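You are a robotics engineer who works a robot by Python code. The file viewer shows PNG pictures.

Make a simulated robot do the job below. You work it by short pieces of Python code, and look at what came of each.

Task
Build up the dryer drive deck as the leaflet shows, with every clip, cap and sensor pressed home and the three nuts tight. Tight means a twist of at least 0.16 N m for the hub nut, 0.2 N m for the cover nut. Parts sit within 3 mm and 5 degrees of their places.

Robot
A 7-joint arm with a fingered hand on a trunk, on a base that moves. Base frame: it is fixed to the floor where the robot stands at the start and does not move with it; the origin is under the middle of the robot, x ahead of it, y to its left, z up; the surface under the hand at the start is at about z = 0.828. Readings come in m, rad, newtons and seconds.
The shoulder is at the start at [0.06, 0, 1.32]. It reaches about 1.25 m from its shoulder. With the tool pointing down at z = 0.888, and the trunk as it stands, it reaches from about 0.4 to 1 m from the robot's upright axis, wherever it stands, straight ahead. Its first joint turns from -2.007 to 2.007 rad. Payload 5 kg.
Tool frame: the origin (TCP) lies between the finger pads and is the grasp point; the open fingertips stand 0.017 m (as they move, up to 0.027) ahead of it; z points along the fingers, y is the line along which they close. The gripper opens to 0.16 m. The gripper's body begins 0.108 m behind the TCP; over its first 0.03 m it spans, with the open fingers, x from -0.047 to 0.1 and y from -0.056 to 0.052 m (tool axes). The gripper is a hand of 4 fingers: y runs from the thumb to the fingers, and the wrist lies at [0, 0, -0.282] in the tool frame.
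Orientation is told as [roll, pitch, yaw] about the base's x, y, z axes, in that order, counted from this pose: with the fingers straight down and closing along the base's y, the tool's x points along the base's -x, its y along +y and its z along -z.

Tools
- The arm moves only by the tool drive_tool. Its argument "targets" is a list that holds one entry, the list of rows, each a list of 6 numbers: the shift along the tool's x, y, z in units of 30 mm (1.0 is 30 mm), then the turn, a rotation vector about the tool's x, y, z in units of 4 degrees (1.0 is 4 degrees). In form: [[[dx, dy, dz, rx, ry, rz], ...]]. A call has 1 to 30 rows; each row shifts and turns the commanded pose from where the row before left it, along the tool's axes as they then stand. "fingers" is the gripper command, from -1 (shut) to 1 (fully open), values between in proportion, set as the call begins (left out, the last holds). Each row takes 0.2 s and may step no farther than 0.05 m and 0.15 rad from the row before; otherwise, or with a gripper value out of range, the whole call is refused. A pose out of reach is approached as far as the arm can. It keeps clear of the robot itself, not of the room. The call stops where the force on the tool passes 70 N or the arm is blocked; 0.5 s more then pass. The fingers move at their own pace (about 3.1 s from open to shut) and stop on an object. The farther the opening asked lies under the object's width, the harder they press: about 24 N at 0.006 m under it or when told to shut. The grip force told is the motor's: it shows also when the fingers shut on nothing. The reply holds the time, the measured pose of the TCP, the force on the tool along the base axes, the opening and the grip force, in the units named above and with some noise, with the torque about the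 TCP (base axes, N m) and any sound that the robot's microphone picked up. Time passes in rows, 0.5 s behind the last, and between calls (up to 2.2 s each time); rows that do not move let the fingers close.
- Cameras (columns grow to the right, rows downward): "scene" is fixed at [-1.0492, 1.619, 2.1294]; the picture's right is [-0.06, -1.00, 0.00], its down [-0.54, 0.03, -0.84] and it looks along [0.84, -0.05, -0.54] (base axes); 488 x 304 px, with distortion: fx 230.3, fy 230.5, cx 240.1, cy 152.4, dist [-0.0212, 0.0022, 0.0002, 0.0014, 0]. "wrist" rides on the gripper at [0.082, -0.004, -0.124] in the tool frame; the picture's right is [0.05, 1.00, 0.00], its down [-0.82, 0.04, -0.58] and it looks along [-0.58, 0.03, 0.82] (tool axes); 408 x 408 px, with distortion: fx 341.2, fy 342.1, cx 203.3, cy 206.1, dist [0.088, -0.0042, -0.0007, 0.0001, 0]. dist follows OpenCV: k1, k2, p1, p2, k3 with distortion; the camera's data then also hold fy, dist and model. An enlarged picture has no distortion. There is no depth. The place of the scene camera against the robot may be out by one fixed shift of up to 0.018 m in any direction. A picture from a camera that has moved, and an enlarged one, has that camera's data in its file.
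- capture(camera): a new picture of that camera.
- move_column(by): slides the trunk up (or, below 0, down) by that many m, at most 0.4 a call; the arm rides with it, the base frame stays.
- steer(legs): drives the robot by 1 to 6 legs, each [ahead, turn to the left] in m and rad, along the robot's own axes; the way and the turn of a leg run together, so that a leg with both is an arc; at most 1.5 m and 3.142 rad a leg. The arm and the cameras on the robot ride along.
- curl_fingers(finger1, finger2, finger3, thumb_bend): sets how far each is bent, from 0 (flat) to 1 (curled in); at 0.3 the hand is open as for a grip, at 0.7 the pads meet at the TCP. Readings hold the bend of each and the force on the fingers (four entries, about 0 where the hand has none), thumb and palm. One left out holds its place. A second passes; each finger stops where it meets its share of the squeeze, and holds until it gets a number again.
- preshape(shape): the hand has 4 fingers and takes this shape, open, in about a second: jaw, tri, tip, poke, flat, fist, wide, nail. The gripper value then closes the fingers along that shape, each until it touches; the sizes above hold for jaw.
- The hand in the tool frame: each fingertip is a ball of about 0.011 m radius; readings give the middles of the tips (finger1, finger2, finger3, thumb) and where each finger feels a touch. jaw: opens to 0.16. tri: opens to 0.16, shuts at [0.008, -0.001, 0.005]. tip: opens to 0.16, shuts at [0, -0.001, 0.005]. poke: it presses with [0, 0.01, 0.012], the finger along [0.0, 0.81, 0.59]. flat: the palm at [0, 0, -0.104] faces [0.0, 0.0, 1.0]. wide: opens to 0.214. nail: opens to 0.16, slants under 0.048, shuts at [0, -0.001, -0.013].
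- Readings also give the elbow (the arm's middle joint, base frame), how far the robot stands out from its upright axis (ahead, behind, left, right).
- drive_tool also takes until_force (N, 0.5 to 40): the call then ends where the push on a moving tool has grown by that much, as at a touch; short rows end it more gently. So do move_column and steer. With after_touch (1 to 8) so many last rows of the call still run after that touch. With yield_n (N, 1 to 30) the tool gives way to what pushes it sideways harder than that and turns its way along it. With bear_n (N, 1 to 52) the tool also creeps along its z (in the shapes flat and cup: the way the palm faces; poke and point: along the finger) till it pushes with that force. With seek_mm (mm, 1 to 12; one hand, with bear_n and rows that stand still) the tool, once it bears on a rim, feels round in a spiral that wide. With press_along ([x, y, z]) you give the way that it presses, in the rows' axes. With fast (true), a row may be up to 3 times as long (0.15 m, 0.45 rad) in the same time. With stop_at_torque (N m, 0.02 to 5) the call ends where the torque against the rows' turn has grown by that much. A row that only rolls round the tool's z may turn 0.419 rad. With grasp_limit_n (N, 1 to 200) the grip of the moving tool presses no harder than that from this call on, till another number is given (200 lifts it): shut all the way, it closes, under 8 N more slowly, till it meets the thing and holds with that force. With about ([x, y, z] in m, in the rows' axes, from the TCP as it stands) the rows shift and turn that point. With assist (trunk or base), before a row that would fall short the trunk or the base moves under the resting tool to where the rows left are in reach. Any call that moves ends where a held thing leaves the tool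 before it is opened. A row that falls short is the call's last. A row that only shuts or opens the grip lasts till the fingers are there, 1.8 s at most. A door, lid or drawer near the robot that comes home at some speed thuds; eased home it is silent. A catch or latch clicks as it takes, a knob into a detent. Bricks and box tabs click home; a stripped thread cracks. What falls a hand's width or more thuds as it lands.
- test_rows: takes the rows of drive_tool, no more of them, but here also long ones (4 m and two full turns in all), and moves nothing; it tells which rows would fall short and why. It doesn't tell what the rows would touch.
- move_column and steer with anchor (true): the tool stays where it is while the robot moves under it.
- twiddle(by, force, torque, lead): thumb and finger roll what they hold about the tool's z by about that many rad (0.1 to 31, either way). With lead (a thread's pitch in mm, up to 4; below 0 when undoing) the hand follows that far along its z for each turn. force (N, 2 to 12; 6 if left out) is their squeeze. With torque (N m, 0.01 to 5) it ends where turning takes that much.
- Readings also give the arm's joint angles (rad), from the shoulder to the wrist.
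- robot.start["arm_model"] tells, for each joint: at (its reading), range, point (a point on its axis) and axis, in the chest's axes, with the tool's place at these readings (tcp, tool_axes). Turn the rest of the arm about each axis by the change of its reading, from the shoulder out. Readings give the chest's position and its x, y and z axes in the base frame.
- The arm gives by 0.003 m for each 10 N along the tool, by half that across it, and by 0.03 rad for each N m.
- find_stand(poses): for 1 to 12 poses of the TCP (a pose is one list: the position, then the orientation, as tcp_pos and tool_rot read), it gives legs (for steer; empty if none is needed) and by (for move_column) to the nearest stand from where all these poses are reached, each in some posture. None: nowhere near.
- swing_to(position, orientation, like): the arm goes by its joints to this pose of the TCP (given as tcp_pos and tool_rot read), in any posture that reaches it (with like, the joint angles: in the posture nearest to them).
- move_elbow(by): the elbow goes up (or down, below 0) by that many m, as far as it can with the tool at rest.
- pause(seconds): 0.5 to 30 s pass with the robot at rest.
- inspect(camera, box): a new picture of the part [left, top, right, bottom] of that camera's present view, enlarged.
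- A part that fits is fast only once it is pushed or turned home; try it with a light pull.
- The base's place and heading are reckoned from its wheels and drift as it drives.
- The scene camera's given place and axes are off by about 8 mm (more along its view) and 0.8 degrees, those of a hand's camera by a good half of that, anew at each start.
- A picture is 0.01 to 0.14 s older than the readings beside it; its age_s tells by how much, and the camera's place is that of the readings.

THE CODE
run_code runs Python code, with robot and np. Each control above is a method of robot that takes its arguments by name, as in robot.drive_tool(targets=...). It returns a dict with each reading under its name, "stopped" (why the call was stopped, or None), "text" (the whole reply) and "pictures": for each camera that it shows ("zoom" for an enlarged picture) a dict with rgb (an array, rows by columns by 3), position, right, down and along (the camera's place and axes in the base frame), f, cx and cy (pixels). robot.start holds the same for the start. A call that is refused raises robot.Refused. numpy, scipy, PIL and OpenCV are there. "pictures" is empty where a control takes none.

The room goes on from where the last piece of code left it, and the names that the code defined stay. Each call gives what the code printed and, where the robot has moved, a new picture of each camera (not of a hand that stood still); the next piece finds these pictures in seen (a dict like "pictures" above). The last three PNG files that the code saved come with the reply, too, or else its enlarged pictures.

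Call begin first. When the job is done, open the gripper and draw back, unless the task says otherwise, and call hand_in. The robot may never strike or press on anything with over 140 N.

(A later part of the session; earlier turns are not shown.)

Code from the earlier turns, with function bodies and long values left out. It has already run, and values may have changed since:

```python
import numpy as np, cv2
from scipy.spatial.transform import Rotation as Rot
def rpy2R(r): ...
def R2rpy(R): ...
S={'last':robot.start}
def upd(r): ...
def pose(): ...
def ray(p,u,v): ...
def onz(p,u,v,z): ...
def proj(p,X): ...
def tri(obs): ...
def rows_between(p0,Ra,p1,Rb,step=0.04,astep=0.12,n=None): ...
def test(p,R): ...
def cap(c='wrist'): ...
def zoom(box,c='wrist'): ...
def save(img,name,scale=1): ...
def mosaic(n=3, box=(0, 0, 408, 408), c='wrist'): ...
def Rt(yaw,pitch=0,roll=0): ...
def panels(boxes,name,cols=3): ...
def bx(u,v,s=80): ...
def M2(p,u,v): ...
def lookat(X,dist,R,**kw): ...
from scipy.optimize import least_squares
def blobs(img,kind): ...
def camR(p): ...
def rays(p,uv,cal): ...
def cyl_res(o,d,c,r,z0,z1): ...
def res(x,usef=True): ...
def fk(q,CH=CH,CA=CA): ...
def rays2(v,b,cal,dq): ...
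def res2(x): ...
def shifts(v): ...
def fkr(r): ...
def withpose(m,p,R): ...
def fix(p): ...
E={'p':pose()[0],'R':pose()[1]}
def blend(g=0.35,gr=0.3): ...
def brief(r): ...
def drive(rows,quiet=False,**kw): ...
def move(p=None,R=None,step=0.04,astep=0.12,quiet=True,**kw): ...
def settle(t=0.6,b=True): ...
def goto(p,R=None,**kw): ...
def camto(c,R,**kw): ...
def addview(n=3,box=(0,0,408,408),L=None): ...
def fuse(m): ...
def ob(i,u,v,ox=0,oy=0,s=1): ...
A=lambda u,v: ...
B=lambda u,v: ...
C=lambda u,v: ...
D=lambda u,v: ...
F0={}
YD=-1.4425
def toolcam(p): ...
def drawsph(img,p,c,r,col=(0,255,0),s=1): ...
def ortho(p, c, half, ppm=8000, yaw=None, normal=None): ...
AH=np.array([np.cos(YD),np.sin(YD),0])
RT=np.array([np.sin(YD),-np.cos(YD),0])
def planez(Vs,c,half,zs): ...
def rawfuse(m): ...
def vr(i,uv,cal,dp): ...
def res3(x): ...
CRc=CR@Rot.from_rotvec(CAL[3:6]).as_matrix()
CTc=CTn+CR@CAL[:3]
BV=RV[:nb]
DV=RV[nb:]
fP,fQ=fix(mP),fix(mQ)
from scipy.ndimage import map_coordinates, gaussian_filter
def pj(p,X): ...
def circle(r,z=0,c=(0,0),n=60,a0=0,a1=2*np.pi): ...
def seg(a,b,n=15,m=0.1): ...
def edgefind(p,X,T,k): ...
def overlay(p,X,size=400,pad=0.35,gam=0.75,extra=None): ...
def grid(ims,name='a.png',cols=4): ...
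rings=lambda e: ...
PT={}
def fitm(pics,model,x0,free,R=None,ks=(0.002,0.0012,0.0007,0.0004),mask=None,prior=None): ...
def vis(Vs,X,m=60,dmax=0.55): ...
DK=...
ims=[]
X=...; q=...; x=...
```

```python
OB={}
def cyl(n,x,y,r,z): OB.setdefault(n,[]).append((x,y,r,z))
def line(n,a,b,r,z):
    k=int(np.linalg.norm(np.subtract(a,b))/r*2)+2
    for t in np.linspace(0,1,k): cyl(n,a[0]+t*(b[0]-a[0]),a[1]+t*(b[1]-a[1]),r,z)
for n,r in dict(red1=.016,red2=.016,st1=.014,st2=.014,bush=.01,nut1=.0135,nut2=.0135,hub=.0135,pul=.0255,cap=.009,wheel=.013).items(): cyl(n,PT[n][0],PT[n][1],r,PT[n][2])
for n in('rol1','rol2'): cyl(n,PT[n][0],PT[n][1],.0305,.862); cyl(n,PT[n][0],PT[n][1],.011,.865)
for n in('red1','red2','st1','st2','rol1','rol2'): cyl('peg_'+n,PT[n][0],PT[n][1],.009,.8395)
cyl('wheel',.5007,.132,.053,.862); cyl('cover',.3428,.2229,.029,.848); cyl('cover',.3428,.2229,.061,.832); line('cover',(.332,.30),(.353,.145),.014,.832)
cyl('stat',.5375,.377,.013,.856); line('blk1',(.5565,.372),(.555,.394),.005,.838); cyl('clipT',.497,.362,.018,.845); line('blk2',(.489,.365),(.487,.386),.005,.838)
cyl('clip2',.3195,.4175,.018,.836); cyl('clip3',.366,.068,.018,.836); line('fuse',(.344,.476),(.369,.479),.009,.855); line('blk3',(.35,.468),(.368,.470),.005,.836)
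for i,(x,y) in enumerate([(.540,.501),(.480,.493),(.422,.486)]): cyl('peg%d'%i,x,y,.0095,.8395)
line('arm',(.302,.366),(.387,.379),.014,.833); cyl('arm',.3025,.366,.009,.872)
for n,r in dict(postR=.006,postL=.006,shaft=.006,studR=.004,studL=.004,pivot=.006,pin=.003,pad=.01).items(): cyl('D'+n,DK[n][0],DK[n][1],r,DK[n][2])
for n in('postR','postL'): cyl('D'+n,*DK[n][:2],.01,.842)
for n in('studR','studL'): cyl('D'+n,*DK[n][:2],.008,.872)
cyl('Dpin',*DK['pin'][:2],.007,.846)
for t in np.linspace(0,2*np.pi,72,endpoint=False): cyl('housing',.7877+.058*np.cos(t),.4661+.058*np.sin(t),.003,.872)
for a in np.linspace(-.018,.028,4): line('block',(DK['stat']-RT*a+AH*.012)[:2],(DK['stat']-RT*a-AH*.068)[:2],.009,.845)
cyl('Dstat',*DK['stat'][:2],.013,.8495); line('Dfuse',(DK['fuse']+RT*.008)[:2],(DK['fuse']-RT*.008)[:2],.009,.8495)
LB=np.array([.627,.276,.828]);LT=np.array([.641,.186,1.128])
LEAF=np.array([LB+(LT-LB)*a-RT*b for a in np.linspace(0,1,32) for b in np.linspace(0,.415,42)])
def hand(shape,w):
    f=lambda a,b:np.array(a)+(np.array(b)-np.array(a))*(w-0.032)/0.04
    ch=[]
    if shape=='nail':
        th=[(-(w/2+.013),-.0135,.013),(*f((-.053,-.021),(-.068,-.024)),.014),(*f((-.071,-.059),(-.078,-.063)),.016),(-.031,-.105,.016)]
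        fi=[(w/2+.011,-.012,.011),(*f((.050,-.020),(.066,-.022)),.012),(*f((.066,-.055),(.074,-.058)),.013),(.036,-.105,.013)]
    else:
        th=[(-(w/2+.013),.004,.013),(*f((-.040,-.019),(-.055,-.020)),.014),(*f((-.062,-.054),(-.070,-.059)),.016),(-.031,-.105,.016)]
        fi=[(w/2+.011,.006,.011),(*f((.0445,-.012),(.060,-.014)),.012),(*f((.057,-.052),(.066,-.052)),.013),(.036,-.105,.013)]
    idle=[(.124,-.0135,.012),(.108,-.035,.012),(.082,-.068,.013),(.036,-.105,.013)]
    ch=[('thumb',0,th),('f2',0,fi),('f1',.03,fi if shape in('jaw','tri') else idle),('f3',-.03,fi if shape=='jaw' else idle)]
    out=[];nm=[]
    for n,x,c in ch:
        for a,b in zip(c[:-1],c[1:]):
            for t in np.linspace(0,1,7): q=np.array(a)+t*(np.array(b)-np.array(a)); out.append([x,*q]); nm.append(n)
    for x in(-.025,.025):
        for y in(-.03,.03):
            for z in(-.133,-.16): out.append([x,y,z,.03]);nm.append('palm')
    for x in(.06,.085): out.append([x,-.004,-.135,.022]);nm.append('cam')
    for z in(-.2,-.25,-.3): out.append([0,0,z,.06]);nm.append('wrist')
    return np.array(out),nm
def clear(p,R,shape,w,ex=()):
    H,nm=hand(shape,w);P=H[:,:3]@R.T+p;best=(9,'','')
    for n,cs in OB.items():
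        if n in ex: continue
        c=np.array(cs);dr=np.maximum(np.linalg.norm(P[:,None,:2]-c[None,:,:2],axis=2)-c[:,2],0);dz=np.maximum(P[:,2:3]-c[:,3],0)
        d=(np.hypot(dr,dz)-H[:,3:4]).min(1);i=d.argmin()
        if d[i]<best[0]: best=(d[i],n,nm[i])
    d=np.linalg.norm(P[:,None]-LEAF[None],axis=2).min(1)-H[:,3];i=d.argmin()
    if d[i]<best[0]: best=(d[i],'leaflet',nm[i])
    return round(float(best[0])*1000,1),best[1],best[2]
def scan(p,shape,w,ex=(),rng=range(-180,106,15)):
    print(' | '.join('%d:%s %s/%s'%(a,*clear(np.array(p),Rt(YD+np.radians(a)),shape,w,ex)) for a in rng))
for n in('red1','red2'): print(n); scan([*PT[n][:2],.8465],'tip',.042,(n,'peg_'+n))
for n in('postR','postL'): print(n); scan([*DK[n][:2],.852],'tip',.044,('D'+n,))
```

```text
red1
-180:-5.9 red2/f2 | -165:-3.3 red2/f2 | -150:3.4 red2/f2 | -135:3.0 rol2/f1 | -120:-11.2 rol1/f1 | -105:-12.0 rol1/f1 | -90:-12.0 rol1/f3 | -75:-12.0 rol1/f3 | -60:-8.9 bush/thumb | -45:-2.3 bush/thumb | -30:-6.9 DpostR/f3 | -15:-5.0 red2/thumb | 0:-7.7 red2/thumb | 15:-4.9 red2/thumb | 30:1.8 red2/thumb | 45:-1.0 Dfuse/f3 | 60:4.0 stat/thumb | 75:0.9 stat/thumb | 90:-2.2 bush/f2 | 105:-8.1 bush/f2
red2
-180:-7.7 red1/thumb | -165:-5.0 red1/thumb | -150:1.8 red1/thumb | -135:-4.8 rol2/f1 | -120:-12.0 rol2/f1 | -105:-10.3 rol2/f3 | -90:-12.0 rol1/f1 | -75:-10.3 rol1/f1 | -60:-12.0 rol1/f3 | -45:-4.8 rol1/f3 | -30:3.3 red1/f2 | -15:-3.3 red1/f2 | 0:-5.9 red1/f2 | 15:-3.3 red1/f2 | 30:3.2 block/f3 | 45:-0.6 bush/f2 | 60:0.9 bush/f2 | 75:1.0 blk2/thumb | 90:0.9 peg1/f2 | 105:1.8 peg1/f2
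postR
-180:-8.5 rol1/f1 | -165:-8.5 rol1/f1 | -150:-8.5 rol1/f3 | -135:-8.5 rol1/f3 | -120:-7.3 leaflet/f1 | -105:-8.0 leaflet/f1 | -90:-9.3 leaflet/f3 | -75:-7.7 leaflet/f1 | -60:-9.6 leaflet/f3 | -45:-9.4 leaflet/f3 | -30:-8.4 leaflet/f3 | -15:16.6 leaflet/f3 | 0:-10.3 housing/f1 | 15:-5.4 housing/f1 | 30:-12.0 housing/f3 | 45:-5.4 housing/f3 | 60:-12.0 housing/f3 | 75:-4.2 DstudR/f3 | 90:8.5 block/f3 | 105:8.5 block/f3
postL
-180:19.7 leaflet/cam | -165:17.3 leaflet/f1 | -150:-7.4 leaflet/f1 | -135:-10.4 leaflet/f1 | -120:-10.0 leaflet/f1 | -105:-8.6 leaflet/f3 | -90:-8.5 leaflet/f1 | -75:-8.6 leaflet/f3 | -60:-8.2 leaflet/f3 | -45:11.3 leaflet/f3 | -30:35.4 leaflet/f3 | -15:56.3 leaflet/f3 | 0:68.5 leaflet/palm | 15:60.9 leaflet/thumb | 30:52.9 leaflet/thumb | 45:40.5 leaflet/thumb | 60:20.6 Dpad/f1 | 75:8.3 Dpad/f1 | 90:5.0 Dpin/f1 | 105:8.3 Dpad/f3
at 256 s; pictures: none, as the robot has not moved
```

```python
def camE(m,p=None,R=None):
    p=E['p'] if p is None else p;R=E['R'] if R is None else R
    m=dict(m);m['position']=p+R@CTc;m['right'],m['down'],m['along']=(R@CRc).T;m['fixed']=True;m.pop('_g',None);return m
WK={'f':341.2,'fy':342.1,'cx':203.3,'cy':206.1,'dist':np.array([0.088,-0.0042,-0.0007,0.0001,0])}
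def snap(X,rad):
    c=camE(WK);u,v=proj(c,np.array(X))[0];h=max(34,341*rad/np.linalg.norm(np.array(X)-c['position']));h=min(h,203)
    u=np.clip(u,h,408-h);v=np.clip(v,h,408-h)
    return camE(zoom([u-h,v-h,u+h,v+h]))
def grip(w,wait=1.0,**kw):
    r=drive([[0]*6],fingers=float(np.clip(w/0.08-1,-1,1)),quiet=True,**kw)
    if wait: r=settle(wait,False)
    return r
def shape(s,w=None):
    r=upd(robot.preshape(shape=s))
    if w is not None: r=grip(w,2.0)
    return r
def tipsW(r=None):
    r=r or S['last'];return np.array(r['fingertips'])@E['R'].T+E['p']
def RY(a,roll=0,pitch=0): return Rt(YD+np.radians(a),np.radians(pitch),np.radians(roll))
def over(p,R,zs=1.0):
    # travel at a safe height
    if E['p'][2]<zs-0.005: move([*E['p'][:2],zs],step=0.03)
    a0=R2rpy(E['R'])[2];a1=R2rpy(R)[2];a0=(a0-YD+np.pi*1.25)%(2*np.pi);a1=(a1-YD+np.pi*1.25)%(2*np.pi)
    tgt=np.array([p[0],p[1],max(zs,p[2])])
    if abs(a1-a0)>2.5: move((E['p']+tgt)/2,Rt((a0+a1)/2+YD-np.pi*1.25))
    move(tgt,R); return goto(np.array(p,float),R,step=0.03)
def st(r=None):
    r=r or S['last'];print('  w',r['width'],'g',r['grasp_force'],'ff',r['finger forces'],'tips',r['fingertips'][1],r['fingertips'][3],'F',r.get('mean force',r['ft_force']),'touch',r.get('touch'),'tcp',r['tcp_pos'])
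move([0.47,0.5,1.05],RY(30)); shape('tip',0.041)
R=RY(60); c=PT['red1'][:3]
over([c[0],c[1],0.875],R)
p=snap(c,0.035); x,X,q=fitm([p],rings,[*c,0,0,0,0.016,0.0065],[0,1]); print(x[:3]-c,q,E['p'],S['last']['joint angles']); st()
grid([overlay(p,X,500)])
```

```text
[-0.00053937  0.00041287  0.        ] (0.84, 64) [0.54685642 0.44495575 0.875     ] [0.894, 0.656, 0.813, 2.227, -0.869, 0.613, -2.032]
  w 0.0399 g 0.1 ff [0.0, 0.0, 0.0, 0.0, 0.1, 0.1] tips [-0.0005, 0.0301, 0.0058] [0.0004, -0.0346, 0.0048] F [0.23, 0.1, -0.12] touch None tcp [0.5464, 0.444, 0.8754]
at 268 s; pictures: scene, wrist, a.png
```

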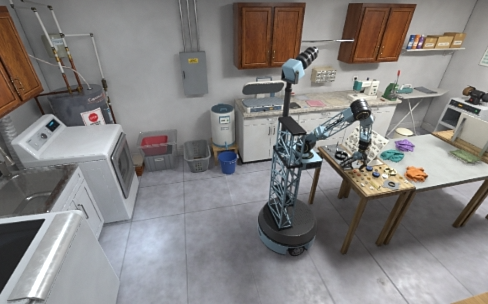

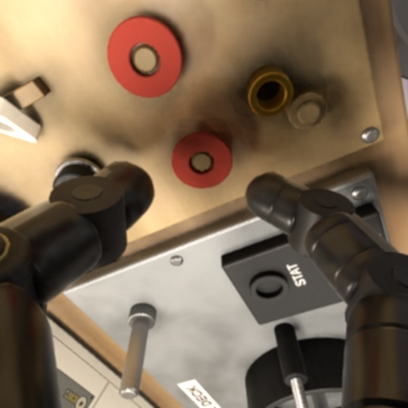

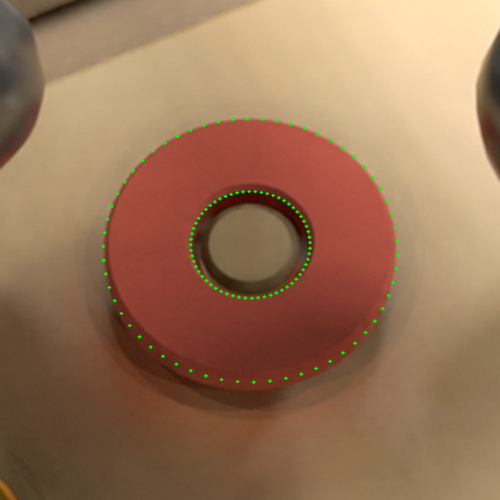

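```python
def down(d,F=3,step=0.0015,quiet=False,**kw):
    n=int(np.ceil(abs(d)/step)); v=E['R'].T@np.array([0,0,-d/n])/0.03
    return drive([[*v,0,0,0]]*n,until_force=F,quiet=quiet,**kw)
def up(d,step=0.008,**kw): return move(E['p']+[0,0,d],step=step,**kw)
c=x[:3].copy(); P=c+R@[0,0.001,0]
goto([P[0],P[1],0.853],R,step=0.01)
p=snap(c,0.04); x,X,q=fitm([p],rings,[*c,0,0,0,0.0155,0.007],[0,1],ks=(0.001,0.0006,0.0004,0.0003)); print(R.T@(x[:3]-E['p']),q)
r=down(0.010,2,step=0.001); st()
grid([overlay(p,X,500,0.6)])
```

```text
[-0.00077425 -0.00110546  0.01254787] (0.81, 83)
t 273.0 pos [0.5465, 0.4451, 0.8472] rot [-0.004, 0.004, -0.397] F [0.0, 0.3, 0.6] T [0.01, 0.0, -0.02] w 0.0404 g 0.1 STOP stopped in row 9: the force on the tool changed by as much as was asked; the commanded pose now lies on the row's line, as far along as the tool got
   > touch: [-, -, -, [-0.0059, -0.0382, 0.0195]]
   > stopped in row 9: the force on the tool changed by as much as was asked; the commanded pose now lies on the row's line, as far along as the tool got
  w 0.0404 g 0.1 ff [0.0, 0.3, 0.0, 0.1, 0.4, 0.0] tips [0.0003, 0.0309, 0.0057] [0.0003, -0.0329, 0.0035] F [0.0, 0.3, 0.6] touch [None, None, None, [-0.0059, -0.0382, 0.0195]] tcp [0.5465, 0.4451, 0.8472]
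at 273 s; pictures: scene, wrist, a.png
```

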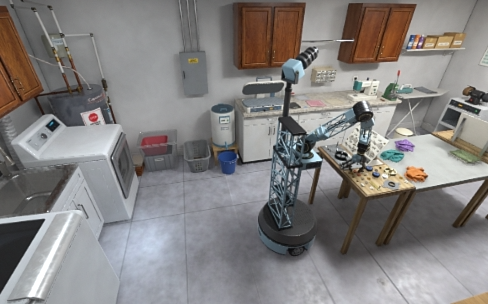

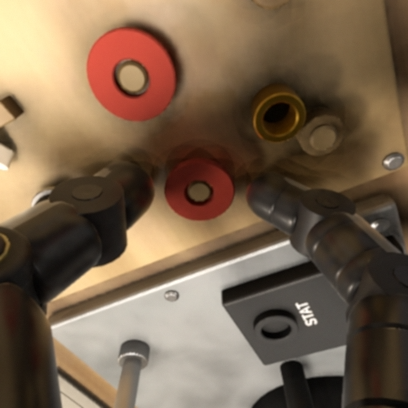

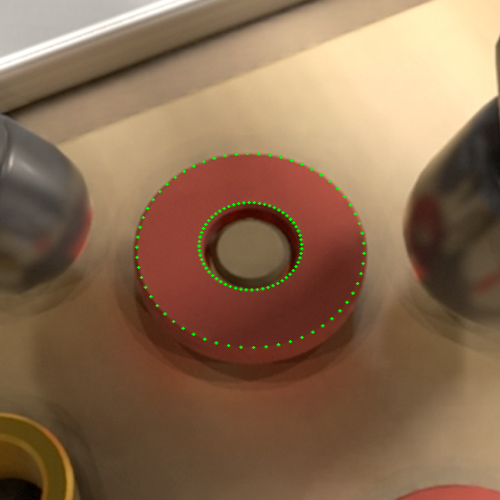

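```python
move(E['p']+R@[-0.0005,0,0])
r=drive([[0]*6]*5,fingers=-1,grasp_limit_n=8); r=settle(1.0,False); st()
p1=snap(c,0.035)
r=up(0.008,0.002); r=settle(0.5,False); st()
p2=snap(c+[0,0,0.008],0.035)
grid([p1['rgb'][::-1,::-1],p2['rgb'][::-1,::-1]])
```

```text
t 275.1 pos [0.547, 0.4458, 0.8469] rot [-0.004, 0.004, -0.395] F [0.6, -1.1, 0.4] T [0.08, -0.06, 0.02] w 0.0285 g 7.7  
   > mean force: [-0.09, -0.57, 0.66]
   > touch: [-, [0.0009, 0.0158, 0.0062], [-0.0348, 0.1052, 0.0024], [-0.0001, -0.0158, 0.0053]]
  w 0.0279 g 8.3 ff [0.0, 5.5, 3.4, 0.0, 8.2, 0.0] tips [0.0001, 0.0231, 0.006] [0.0007, -0.027, 0.0033] F [0.54, 0.17, 1.33] touch [None, [0.0013, 0.0147, 0.0059], [-0.0332, 0.1034, 0.004], [-0.0006, -0.0171, 0.007]] tcp [0.5473, 0.4471, 0.8485]
  w 0.0268 g 5.7 ff [0.0, 5.0, 1.5, 0.0, 5.0, 0.0] tips [0.0006, 0.0257, 0.0068] [0.0004, -0.0258, 0.0044] F [0.57, 0.54, 1.03] touch [None, [0.0019, 0.0159, 0.0068], [-0.0305, 0.0989, 0.012], [0.0001, -0.0158, 0.0059]] tcp [0.5476, 0.4457, 0.8543]
at 278 s; pictures: scene, wrist, a.png
```

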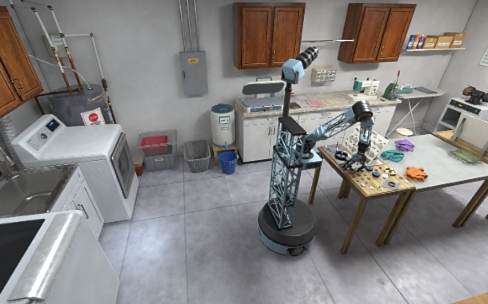

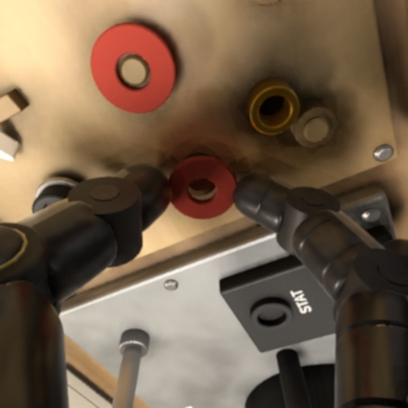

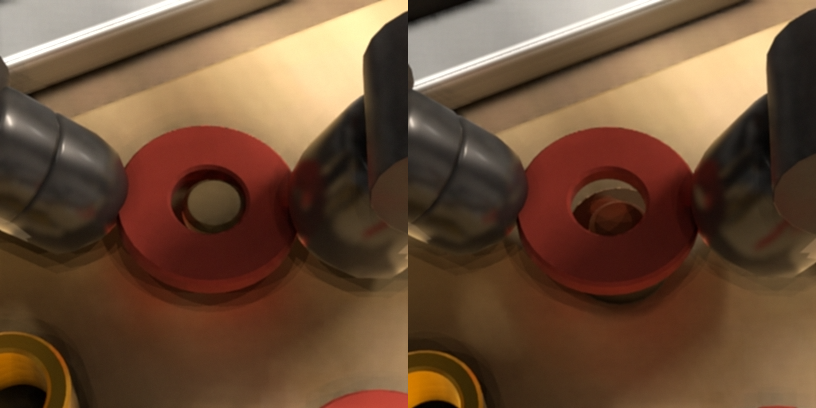

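```python
print(S['last']['fingertips'],S['last']['bend'])
r=up(0.05,0.01); r=settle(); st(); print(r['fingertips'],r['bend'])
def held(model,x0,free=(0,1,2,3,4),rad=0.035,ks=(0.003,0.0015,0.0008,0.0004),mask=None,**kw):
    # fit pose of the held part in the present E frame; x0 given in the tool frame
    c=E['p']+E['R']@np.array(x0[:3]); p=snap(c,rad)
    x,X,q=fitm([p],model,[*c,*x0[3:]],free,ks=ks,mask=mask,**kw)
    t=E['R'].T@(x[:3]-E['p']); n=E['R'].T@Rot.from_rotvec([x[3],x[4],0]).apply([0,0,1.])
    print('  held at',(t*1000).round(2),'normal(tool)',n.round(3),'tilt deg',np.degrees(np.arccos(-n[2])).round(1),q)
    return t,n,x,p,X
def fmask(w):
    def m(p,X):
        T=(X-E['p'])@E['R']; return (np.abs(T[:,1]+0.001)<w).astype(float)
    return m
t,n,x,p,X=held(rings,[-0.0003,0,0.0065,0,0,0,0.0155,0.007],mask=fmask(0.0135),ks=(0.001,0.0006,0.0004,0.0003))
grid([overlay(p,X,600,0.3)])
```

```text
[[0.0292, 0.0966, 0.004], [0.0006, 0.0257, 0.0068], [-0.0301, 0.0995, 0.0023], [0.0004, -0.0258, 0.0044]] [0.26, 0.63, 0.23, 0.63]
  w 0.0284 g 3.0 ff [0.0, 3.4, 0.1, 0.0, 3.3, 0.0] tips [-0.0001, 0.0239, 0.0053] [0.0004, -0.0258, 0.0044] F [0.07, 0.38, -0.03] touch [None, [0.0002, 0.0159, 0.0057], None, [-0.0002, -0.0163, 0.007]] tcp [0.5476, 0.4462, 0.9043]
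[[0.0298, 0.1076, -0.0019], [-0.0001, 0.0239, 0.0053], [-0.0292, 0.107, -0.0024], [0.0004, -0.0258, 0.0044]] [0.17, 0.63, 0.17, 0.63]
  held at [0.85 0.14 5.6 ] normal(tool) [-0.009 -0.021 -1.   ] tilt deg 1.3 (0.96, 74)
at 280 s; pictures: scene, wrist, a.png
```

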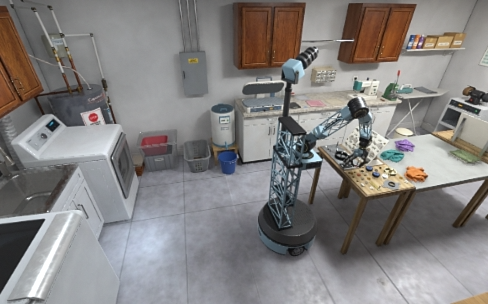

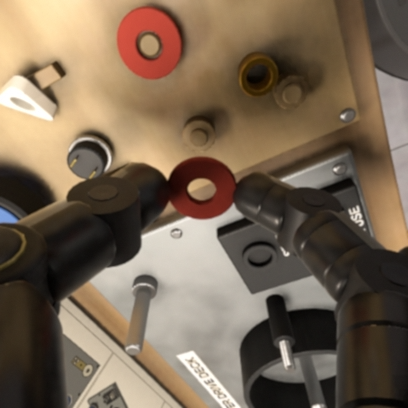

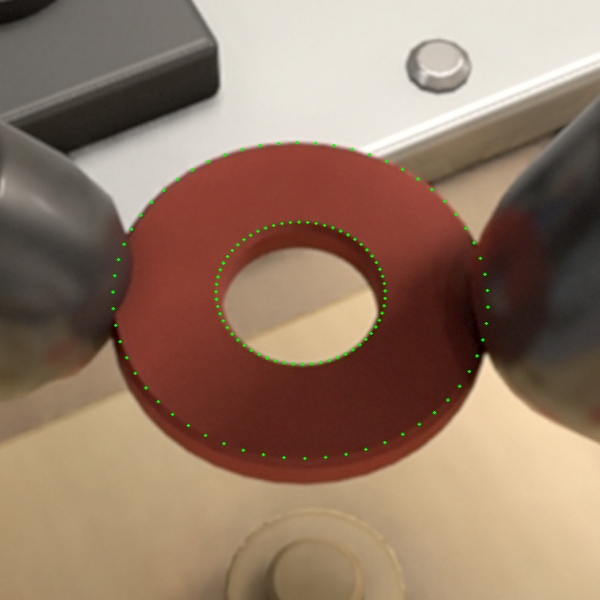

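```python
_hand=hand
IDLE=[(.116,-.008),(.107,-.002),(.097,.004)]
def hand(shape,w):
    H,nm=_hand(shape,w);ex=[];n2=[]
    for x,n in((.03,'f1'),(-.03,'f3')):
        if shape=='jaw' or(shape=='tri' and n=='f1'): continue
        for y,z in IDLE: ex+=[[x,y,z,.012],[x,y-.005,z-.025,.012]];n2+=[n,n]
    return np.vstack([H,ex]) if ex else H,nm+n2
OB.pop('red1')
scan([*DK['postR'][:2],.852],'tip',.044,('DpostR',),range(-26,-4,3))
r=settle(1,False); st()
R=RY(-16); over([*DK['postR'][:2],0.915],R,0.96); st()
def post(n,r=0.0046,rad=0.02,free=(0,1),mask=None,ks=(0.002,0.001,0.0005,0.0003),P0=None):
    P0=DK[n] if P0 is None else P0
    p=snap(P0,rad); x,X,q=fitm([p],rings,[*P0,0,0,0,r],free,ks=ks,mask=mask); print('  ',n,'off',((x[:3]-P0)*1000).round(2),q); return x[:3],p,X
t,n,x,p,X=held(rings,[*t,0,0,0,0.0155,0.007],mask=fmask(0.0135),ks=(0.001,0.0006,0.0004,0.0003))
c,p2,X2=post('postR')
grid([overlay(p,X,400,0.3),overlay(p2,X2,400,1)])
```

```text
-26:-0.8 leaflet/f3 | -23:3.0 leaflet/f3 | -20:8.0 leaflet/f3 | -17:13.2 leaflet/f3 | -14:17.8 housing/f1 | -11:11.4 housing/f1 | -8:5.1 housing/f1 | -5:-1.0 housing/f1
  w 0.0284 g 3.9 ff [0.0, 3.4, 0.0, 0.1, 3.3, 0.0] tips [-0.0001, 0.0239, 0.0053] [0.0004, -0.0258, 0.0044] F [-0.23, -0.04, 0.05] touch [None, [0.0008, 0.0157, 0.0057], None, [-0.0005, -0.0158, 0.0068]] tcp [0.5476, 0.4462, 0.9043]
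  w 0.027 g 8.3 ff [0.1, 6.7, 0.1, 0.0, 6.3, 0.1] tips [0.0004, 0.0239, 0.0062] [0.0004, -0.0258, 0.0044] F [0.17, -0.33, 0.27] touch [None, [0.0023, 0.0159, 0.0069], None, [-0.0001, -0.016, 0.0084]] tcp [0.655, 0.3602, 0.9148]
  held at [0.16 0.09 7.74] normal(tool) [ 0.008 -0.056 -0.998] tilt deg 3.2 (0.91, 56)
   postR off [-0.73 -0.84  0.  ] (1.0, 22)
at 287 s; pictures: scene, wrist, a.png
```

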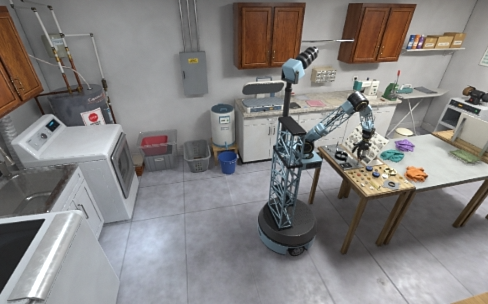

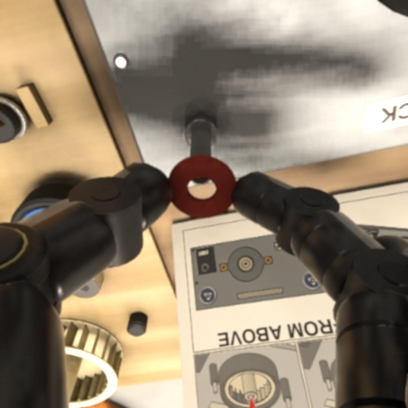

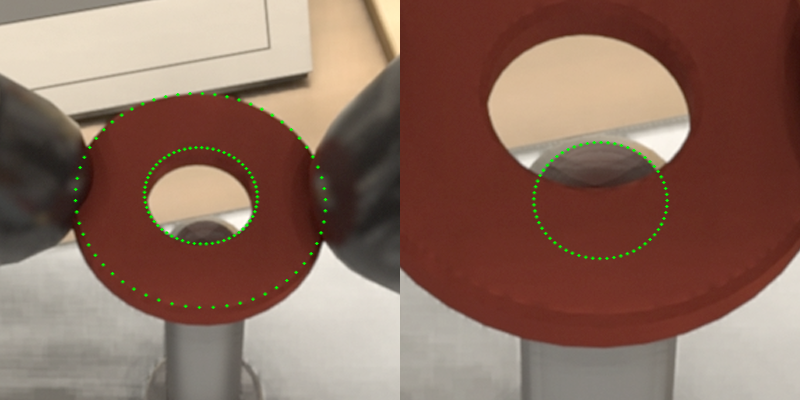

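```python
def place_at(target,t,R=None,**kw):
    R=E['R'] if R is None else R
    return goto(np.array(target)-R@t,R,**kw)
place_at([c[0],c[1],0.898],t,step=0.005)
t,n,x,p,X=held(rings,[*t,0,0,0,0.0155,0.007],mask=fmask(0.0135),ks=(0.001,0.0006,0.0004,0.0003))
r=down(0.014,3,step=0.001); st()
p2=snap(c,0.035)
grid([overlay(p,X,408,0.3,extra=circle(0.0046,c[2],c[:2])[0]),p2['rgb'][::-1,::-1]])
```

```text
held at [ 0.66 -0.    6.88] normal(tool) [-0.01  -0.069 -0.998] tilt deg 4.0 (0.93, 59)
t 291.1 pos [0.6548, 0.359, 0.8924] rot [-0.001, 0.002, -1.725] F [0.0, -0.2, -1.6] T [0.06, -0.02, 0.03] w 0.0271 g 7.8  
   > touch: [-, [0.0019, 0.0156, 0.0067], -, [-0.0003, -0.0165, 0.0084]]
  w 0.0271 g 7.8 ff [0.0, 6.7, 0.0, 0.1, 6.3, 0.1] tips [0.0004, 0.0239, 0.0062] [0.0004, -0.0258, 0.0044] F [0.0, -0.2, -1.6] touch [None, [0.0019, 0.0156, 0.0067], None, [-0.0003, -0.0165, 0.0084]] tcp [0.6548, 0.359, 0.8924]
at 291 s; pictures: scene, wrist, a.png
```

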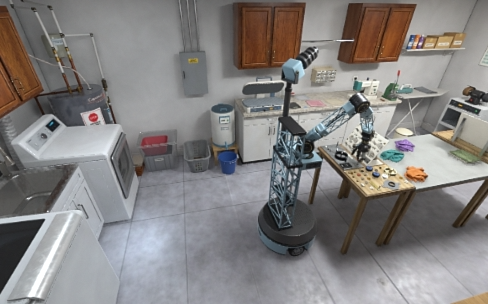

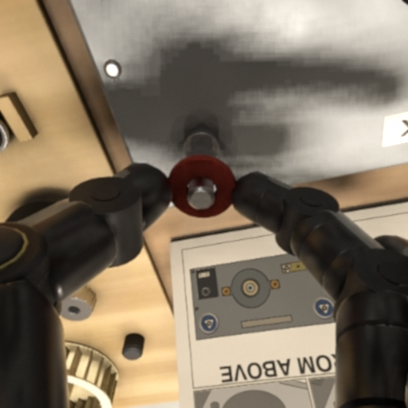

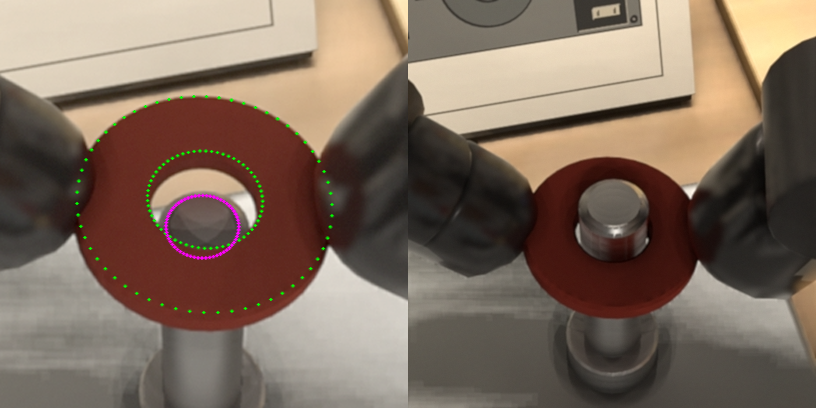

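```python
r=down(E['p'][2]-0.8525,3,step=0.002); st()
grip(0.046,1.0); st(); up(0.07,0.015); settle()
p2=snap([*c[:2],0.85],0.04)
grid([p2['rgb'][::-1,::-1]])
```

```text
t 295.9 pos [0.6548, 0.3592, 0.8529] rot [-0.003, 0.002, -1.725] F [-0.4, -0.3, 2.2] T [0.04, 0.04, 0.0] w 0.0268 g 8.1 STOP stopped in row 20: the force on the tool changed by as much as was asked; the commanded pose now lies on the row's line, as far along as the tool got
   > touch: [-, [0.0004, 0.0157, 0.0063], -, [0.0001, -0.0157, 0.0078]]
   > stopped in row 20: the force on the tool changed by as much as was asked; the commanded pose now lies on the row's line, as far along as the tool got
  w 0.0268 g 8.1 ff [0.0, 7.1, 0.0, 0.1, 7.6, 0.0] tips [0.0004, 0.0239, 0.0062] [0.0004, -0.0258, 0.0044] F [-0.4, -0.3, 2.2] touch [None, [0.0004, 0.0157, 0.0063], None, [0.0001, -0.0157, 0.0078]] tcp [0.6548, 0.3592, 0.8529]
  w 0.0448 g 0.0 ff [0.0, 0.0, 0.1, 0.1, 0.1, 0.0] tips [-0.0005, 0.0329, 0.0059] [-0.0007, -0.0363, 0.0038] F [0.04, 0.06, 0.28] touch None tcp [0.6558, 0.3605, 0.852]
at 301 s; pictures: scene, wrist, a.png
```

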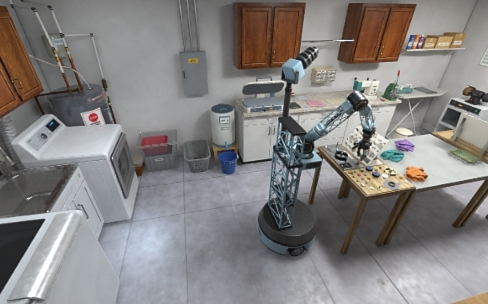

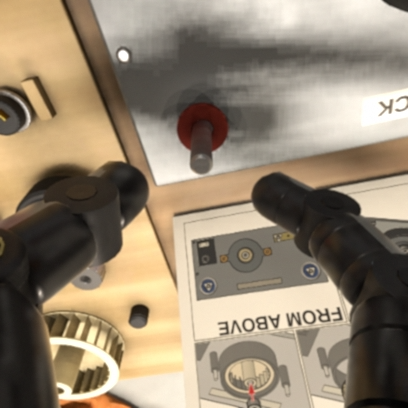

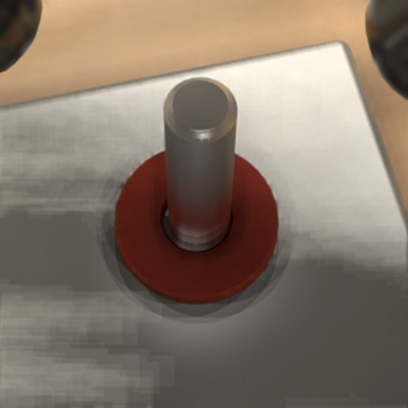

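```python
cyl('DpostR',*DK['postR'][:2],.016,.845)
scan([*PT['red2'][:2],.847],'tip',.041,('red2','peg_red2'),range(-180,106,10))
for n in('st1','st2'): print(n);scan([*PT[n][:2],.847],'tip',.037,(n,'peg_'+n,'red2','rol1','rol2'),range(-180,106,15))
```

```text
-180:-3.5 st1/f2 | -170:-9.1 st2/f3 | -160:-9.2 nut1/f1 | -150:-6.5 nut1/f1 | -140:-0.7 arm/f3 | -130:-12.0 rol2/f1 | -120:-12.0 rol2/f1 | -110:-9.1 rol2/f1 | -100:-12.0 rol2/f3 | -90:-12.0 rol1/f1 | -80:-12.0 rol1/f1 | -70:-9.1 rol1/f3 | -60:-12.0 rol1/f3 | -50:-12.0 rol1/f3 | -40:-3.6 blk1/f3 | -30:-1.8 blk1/f3 | -20:-0.7 block/f1 | -10:-3.9 st1/thumb | 0:-5.1 st1/thumb | 10:-3.9 st1/thumb | 20:-0.7 block/f3 | 30:1.5 block/f3 | 40:0.9 bush/f2 | 50:-0.2 bush/f2 | 60:1.5 bush/f2 | 70:2.2 blk2/thumb | 80:1.8 blk2/thumb | 90:1.6 peg1/f2 | 100:1.5 peg1/f2
st1
-180:-4.3 st2/f2 | -165:-5.0 clip2/f3 | -150:1.8 arm/f3 | -135:-2.0 arm/f3 | -120:1.9 arm/f3 | -105:-1.7 nut1/f2 | -90:-1.1 clipT/f1 | -75:-12.0 clipT/f1 | -60:-8.2 stat/f1 | -45:-12.0 stat/f1 | -30:-10.7 clipT/f3 | -15:-12.0 stat/f3 | 0:-7.8 bush/f1 | 15:-9.2 bush/f1 | 30:-0.2 bush/f3 | 45:-11.2 bush/f3 | 60:1.8 nut1/thumb | 75:-1.8 nut1/thumb | 90:-0.7 nut1/thumb | 105:3.4 peg2/f2
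st2
-180:-5.9 st1/thumb | -165:-12.0 arm/f1 | -150:2.5 st1/thumb | -135:-12.0 arm/f3 | -120:-1.1 arm/f2 | -105:-2.6 arm/f2 | -90:-2.7 arm/f2 | -75:-2.7 fuse/thumb | -60:-6.1 clipT/f1 | -45:-6.9 blk2/f1 | -30:-4.5 clipT/f3 | -15:-8.5 peg_red2/f1 | 0:-4.3 st1/f2 | 15:-8.5 peg_red2/f3 | 30:3.2 peg_red2/f3 | 45:-5.7 peg1/f3 | 60:-2.1 arm/thumb | 75:-3.0 arm/thumb | 90:-5.1 fuse/f2 | 105:-6.9 fuse/f2
at 301 s; pictures: none, as the robot has not moved
```

```python
def approach(c,R,w,model,ex,zt,hover=0.022,rad=0.035,sh='tip',free=(0,1),off=(0,0.001,0),ks=(0.002,0.001,0.0005,0.0003),zs=0.96,mask=None):
    c=np.array(c,float);off=np.array(off)
    if E['p'][2]<zs-0.005: move([*E['p'][:2],zs],step=0.03)
    if S['last']['shape']!=sh: shape(sh)
    grip(w,0.5)
    P=c+R@off; over([P[0],P[1],zt+hover],R,zs)
    p=snap(c,rad); x,X,q=fitm([p],model,[*c,*ex],free,ks=ks,mask=mask); print('  off',((x[:3]-c)*1000).round(2),x[3:6].round(3),q,'w',S['last']['width'],'q',S['last']['joint angles'])
    return x,p,X,q
def lower(x,R,zt,off=(0,0.001,0),F=2.5,pre=0.007):
    P=x[:3]+R@np.array(off); move([P[0],P[1],E['p'][2]],R); 
    r=down(E['p'][2]-zt-pre,F+1,step=0.003,quiet=True)
    if not r['stopped']: r=down(pre,F,step=0.001,quiet=True)
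    st(); return r
def close(F,wait=0.6):
    r=drive([[0]*6]*5,fingers=-1,grasp_limit_n=F,quiet=True); r=settle(wait,False); st(); return r
def look(X=None,rad=0.04):
    X=E['p']+E['R']@[0,0,0.008] if X is None else X
    return (255*(snap(X,rad)['rgb'][::-1,::-1]/255.)**0.75).astype(np.uint8)
RW=[0,0,0,0.0155,0.007]
R=RY(72); x,p,X,q=approach(PT['red2'][:3],R,0.040,rings,RW,0.847)
ims=[overlay(p,X,408)]
if q[0]>0.7:
    lower(x,R,0.8465); ims.append(look())
grid(ims)
```

```text
off [-0.16 -0.53  0.  ] [0. 0. 0.] (0.89, 61) w 0.0409 q [1.009, 0.702, 0.838, 2.196, -0.911, 0.648, -2.318]
  w 0.0409 g 0.1 ff [0.0, 0.0, 0.0, 0.1, 0.1, 0.0] tips [0.0001, 0.0294, 0.0054] [-0.0004, -0.0331, 0.0041] F [0.7, 0.0, 0.1] touch None tcp [0.4919, 0.437, 0.8468]
at 312 s; pictures: scene, wrist, a.png
```

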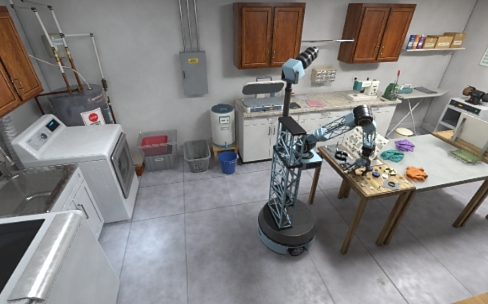

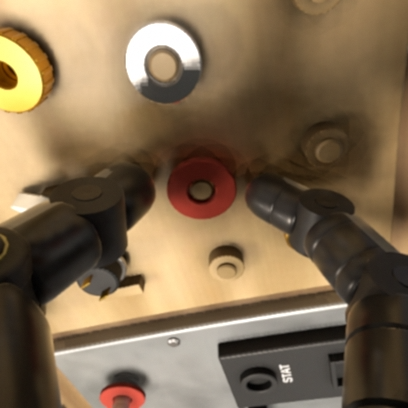

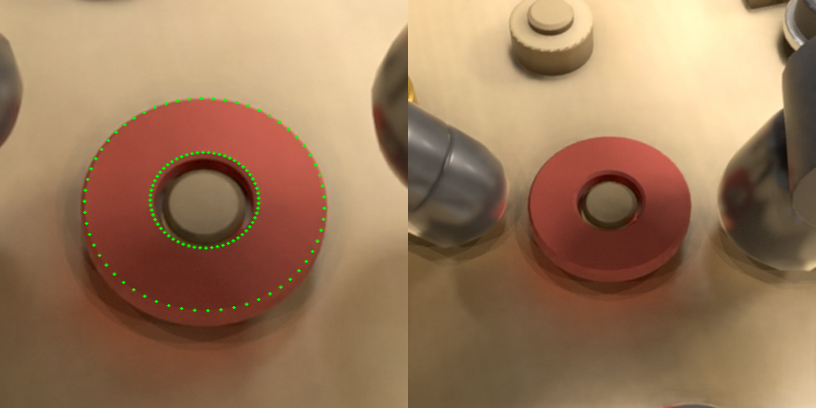

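```python
close(6); up(0.008,0.002); up(0.04,0.01); settle(); st(); OB.pop('red2')
KS=(0.0015,0.0008,0.0004,0.0003)
t,n,x,p,X=held(rings,[0,0,0.0065]+RW,mask=fmask(0.0135),ks=KS)
R=RY(0); over([*DK['postL'][:2],0.945],R,0.96); st()
c,p2,X2=post('postL')
place_at([c[0],c[1],0.900],t,step=0.01)
t,n,x,p,X=held(rings,[*t]+RW,mask=fmask(0.0135),ks=KS)
grid([overlay(p2,X2,408,1),overlay(p,X,408,0.3,extra=circle(0.0046,c[2],c[:2])[0])])
```

```text
w 0.0278 g 6.0 ff [0.0, 5.6, 0.0, 0.0, 4.4, 0.1] tips [0.0004, 0.0223, 0.0059] [0.0001, -0.0274, 0.0041] F [0.18, 0.9, 0.84] touch [None, [-0.0003, 0.0142, 0.0059], None, [0.0001, -0.0168, 0.0067]] tcp [0.4919, 0.4373, 0.847]
t 316.2 pos [0.4919, 0.438, 0.8536] rot [0.002, -0.001, -0.184] F [-0.3, -0.1, 0.7] T [0.03, -0.01, -0.02] w 0.0103 g 0.2 STOP stopped in row 5: the held thing left the tool; the commanded pose is now the measured one
   > stopped in row 5: the held thing left the tool; the commanded pose is now the measured one
  w 0.0 g 5.7 ff [0.0, 0.0, 0.1, 0.1, 0.0, 0.0] tips [-0.0002, 0.0064, 0.0059] [0.0002, -0.0127, 0.0038] F [0.13, -0.07, 0.0] touch None tcp [0.4915, 0.4376, 0.893]
  held at [-6.78 -0.37 18.36] normal(tool) [ 0.226  0.227 -0.947] tilt deg 18.7 (0.93, 14)
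  w 0.0 g 6.2 ff [0.0, 0.0, 0.0, 0.0, 0.0, 0.0] tips [-0.0002, 0.0064, 0.0059] [0.0002, -0.0127, 0.0038] F [0.13, 0.13, 0.1] touch None tcp [1.0013, 0.406, 0.9451]
   postL off [ 0.52 -1.75  0.  ] (0.78, 23)
  held at [ 0.64 -0.85  6.52] normal(tool) [-0.164  0.047 -0.985] tilt deg 9.8 (0.88, 8)
at 327 s; pictures: scene, wrist, a.png
```

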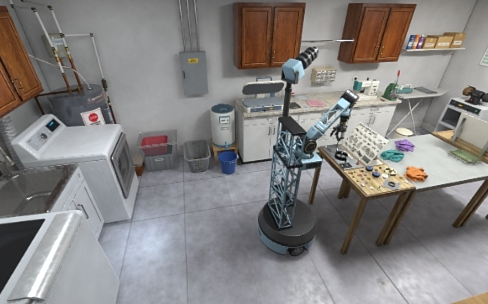

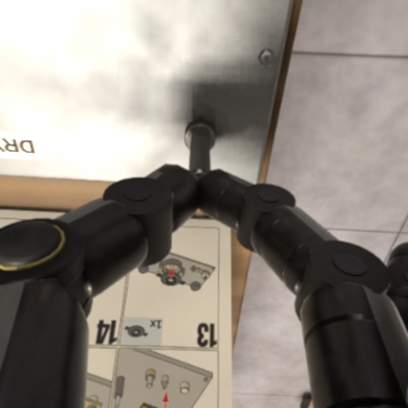

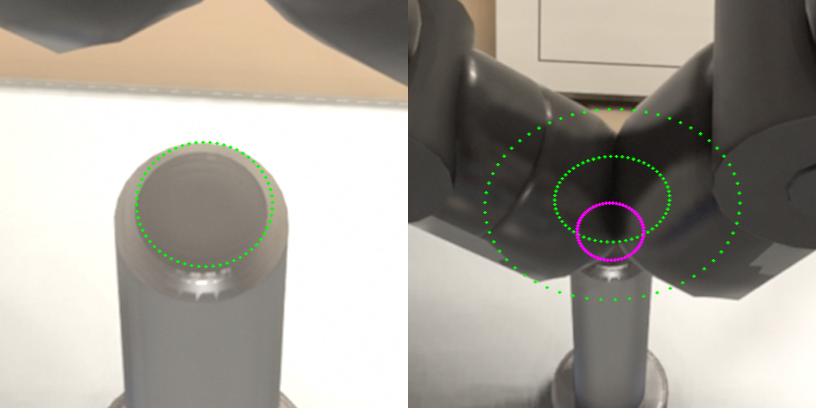

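```python
class Halt(Exception): pass
def must(r):
    if r['stopped']: raise Halt(r['stopped'])
    return r
def holding(wmin):
    r=S['last']
    if r['width']<wmin or r['grasp_force']<1: raise Halt('not holding: w %s g %s'%(r['width'],r['grasp_force']))
up(0.05,0.02); grip(0.07,0)
over([0.485,0.47,0.93],RY(0),0.97)
grid([look(PT['red2'][:3],0.06),look(PT['red2'][:3],0.025)])
```

```text
at 335 s; pictures: scene, wrist, a.png
```

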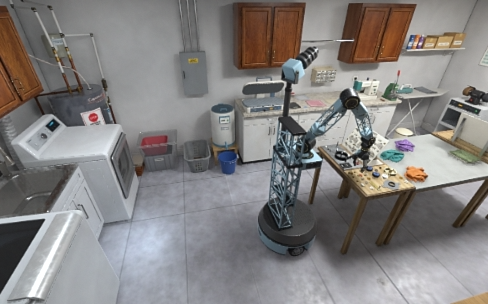

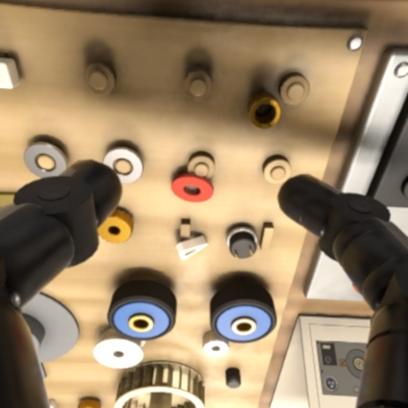

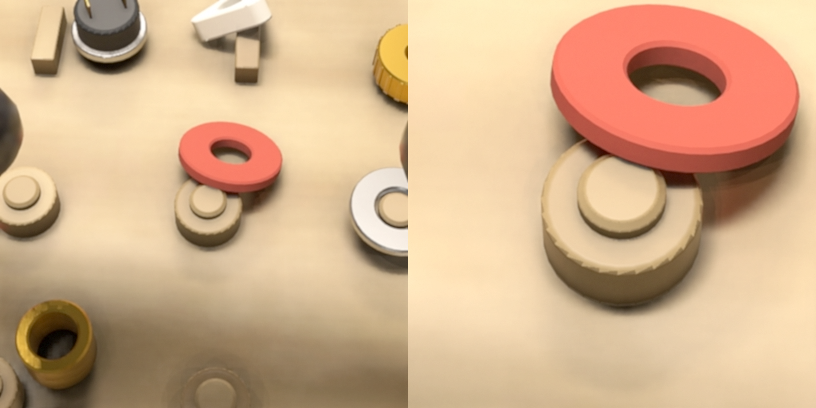

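```python
p=snap(PT['red2'][:3]+[0,-0.018,-0.003],0.03); pA=p
c0=onz(p,*M2(p,*(np.array([675-408,75]))),0.836) if False else None
pl=snap(PT['red2'][:3],0.025); c0=onz(pl,*M2(pl,677-408,75),0.836); print(c0)
x,X,q=fitm([p],rings,[*c0,0.3,0,0,0.0155,0.007],[0,1,2,3,4],ks=(0.003,0.0015,0.0008,0.0004)); print(x.round(4),q); xr=x
grid([overlay(p,X,400)])
up(0.04,0.02)
for sh in('nail','tip'):
    shape(sh,0.02)
    for F in(3,6,12,24):
        r=drive([[0]*6]*5,fingers=-1,grasp_limit_n=F,quiet=True); r=settle(1.0,False); print(sh,F,r['grasp_force'],r['bend'],r['fingertips'],r['finger forces'])
    r=upd(robot.curl_fingers(finger1=0,finger3=0)); print('curl',r['grasp_force'],r['bend'],r['fingertips'],r['finger forces'],r['shape'])
    grip(0.04,0.5)
```

```text
[0.48775117 0.41558301 0.836     ]
[ 0.4877  0.4201  0.8411  0.2924 -0.032   0.      0.0155  0.007 ] (0.83, 52)
nail 3 2.9 [0.07, 0.75, 0.13, 0.85] [[0.03, 0.1167, -0.0072], [-0.0006, 0.007, -0.012], [-0.03, 0.1108, -0.0039], [0.0003, -0.0121, -0.0139]] [0.0, 0.1, 0.0, 0.0, 0.0, 0.0]
nail 6 6.2 [0.27, 0.76, 0.27, 0.85] [[0.0299, 0.0947, 0.0052], [-0.0006, 0.007, -0.012], [-0.0297, 0.0936, 0.0042], [0.0003, -0.0121, -0.0139]] [0.0, 0.0, 0.0, 0.0, 0.0, 0.1]
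nail 12 12.2 [0.27, 0.76, 0.27, 0.86] [[0.0302, 0.0945, 0.004], [0.0001, 0.006, -0.0118], [-0.0306, 0.0952, 0.0033], [0.0003, -0.0121, -0.0139]] [0.0, 0.1, 0.1, 0.0, 0.0, 0.0]
nail 24 23.8 [0.27, 0.76, 0.27, 0.86] [[0.0307, 0.0937, 0.0052], [0.0001, 0.006, -0.0118], [-0.0299, 0.0946, 0.0052], [0.001, -0.0114, -0.0151]] [0.0, 0.0, 0.0, 0.0, 0.0, 0.0]
curl 0.0 [0.0, 0.76, 0.01, 0.86] [[0.0298, 0.127, -0.0167], [0.0001, 0.006, -0.0118], [-0.0303, 0.126, -0.017], [0.001, -0.0114, -0.0151]] [0.1, 0.0, 0.0, 0.0, 0.0, 0.0] fingers
tip 3 3.0 [0.09, 0.71, 0.15, 0.7] [[0.0297, 0.1153, -0.0057], [0.0001, 0.0074, 0.007], [-0.0306, 0.1096, -0.0034], [-0.0004, -0.0111, 0.004]] [0.0, 0.0, 0.0, 0.0, 0.1, 0.0]
tip 6 6.3 [0.27, 0.71, 0.27, 0.7] [[0.03, 0.0945, 0.0036], [-0.0001, 0.0087, 0.0061], [-0.0295, 0.095, 0.0038], [-0.0004, -0.0111, 0.004]] [0.1, 0.0, 0.1, 0.0, 0.0, 0.0]
tip 12 11.9 [0.27, 0.71, 0.27, 0.7] [[0.0297, 0.0934, 0.0037], [0.0001, 0.0073, 0.0063], [-0.0297, 0.094, 0.0048], [0.0004, -0.0108, 0.0039]] [0.0, 0.1, 0.0, 0.0, 0.0, 0.0]
tip 24 24.3 [0.27, 0.71, 0.27, 0.7] [[0.03, 0.0942, 0.0047], [0.0001, 0.0073, 0.0063], [-0.0297, 0.094, 0.0048], [0.0007, -0.009, 0.0042]] [0.0, 0.0, 0.1, 0.1, 0.1, 0.0]
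curl 0.1 [0.0, 0.71, 0.01, 0.7] [[0.0293, 0.1259, -0.016], [0.0001, 0.0073, 0.0063], [-0.0298, 0.1262, -0.0168], [0.0007, -0.009, 0.0042]] [0.1, 0.1, 0.0, 0.0, 0.1, 0.1] fingers
at 374 s; pictures: scene, wrist, a.png
```

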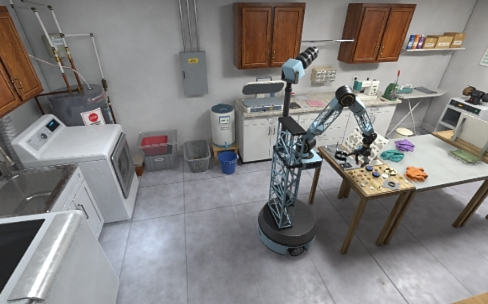

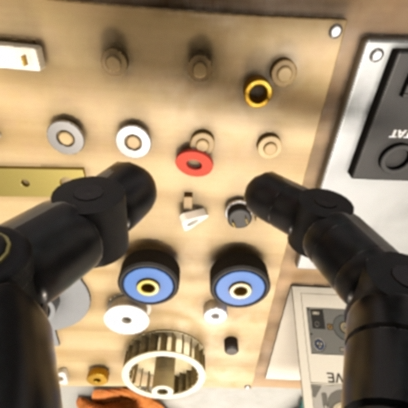

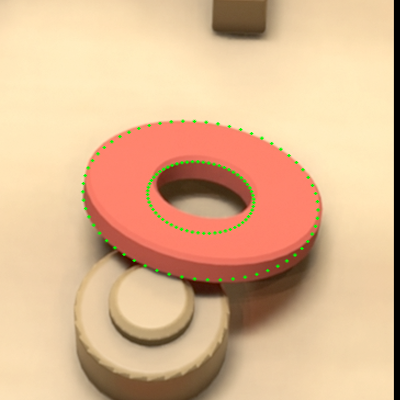

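```python
shape('nail',0.040); print(S['last']['fingertips'])
R=RY(10); over([0.488,0.417,0.875],R,0.96)
pB=snap([0.4877,0.4156,0.8357],0.03)
wash=lambda e:[circle(e[0]),circle(e[1])]
x,X,q=fitm([pA,pB],wash,[0.4877,0.4156,0.8357,0.29,-0.07,0,0.0155,0.007],[0,1,2,3,4],ks=(0.001,0.0006,0.0004,0.0003)); print(x.round(4),q); xr=x
grid([overlay(pA,X,400),overlay(pB,X,400)])
IDLE0=IDLE; IDLE=[(.116,-.008),(.107,-.002)]
scan([x[0],x[1],.8335],'nail',.040,(),range(-30,50,5));scan([x[0],x[1],.8335],'nail',.040,(),range(-210,-130,5))
```

```text
[[0.0299, 0.1245, -0.0151], [0.0005, 0.0305, -0.0122], [-0.03, 0.1227, -0.0134], [0.0001, -0.0332, -0.0139]]
[ 0.4871  0.4195  0.8415  0.4171 -0.0519  0.      0.0155  0.007 ] (0.77, 101)
-30:-4.9 st1/thumb | -25:-5.2 st1/thumb | -20:-5.3 st1/thumb | -15:-5.1 st1/thumb | -10:-6.7 block/f1 | -5:-5.7 block/f1 | 0:-3.6 block/f1 | 5:-0.8 st1/thumb | 10:-1.6 block/f3 | 15:-6.9 block/f3 | 20:-6.3 block/f3 | 25:-4.6 block/f3 | 30:-5.7 peg0/f1 | 35:-7.4 peg0/f1 | 40:-3.8 peg0/f1 | 45:-2.5 peg_red2/f2
-210:-12.0 st2/f1 | -205:-12.0 st2/f1 | -200:-12.0 fuse/f3 | -195:-7.8 fuse/f3 | -190:-8.4 arm/f1 | -185:-9.5 arm/f1 | -180:-11.4 st2/f3 | -175:-12.0 st2/f3 | -170:-12.0 st2/f3 | -165:-5.9 st2/f3 | -160:-6.3 arm/f3 | -155:-9.5 arm/f3 | -150:-9.5 arm/f3 | -145:-9.5 arm/f3 | -140:-6.7 arm/f3 | -135:-12.0 rol2/f1
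at 384 s; pictures: scene, wrist, a.png
```

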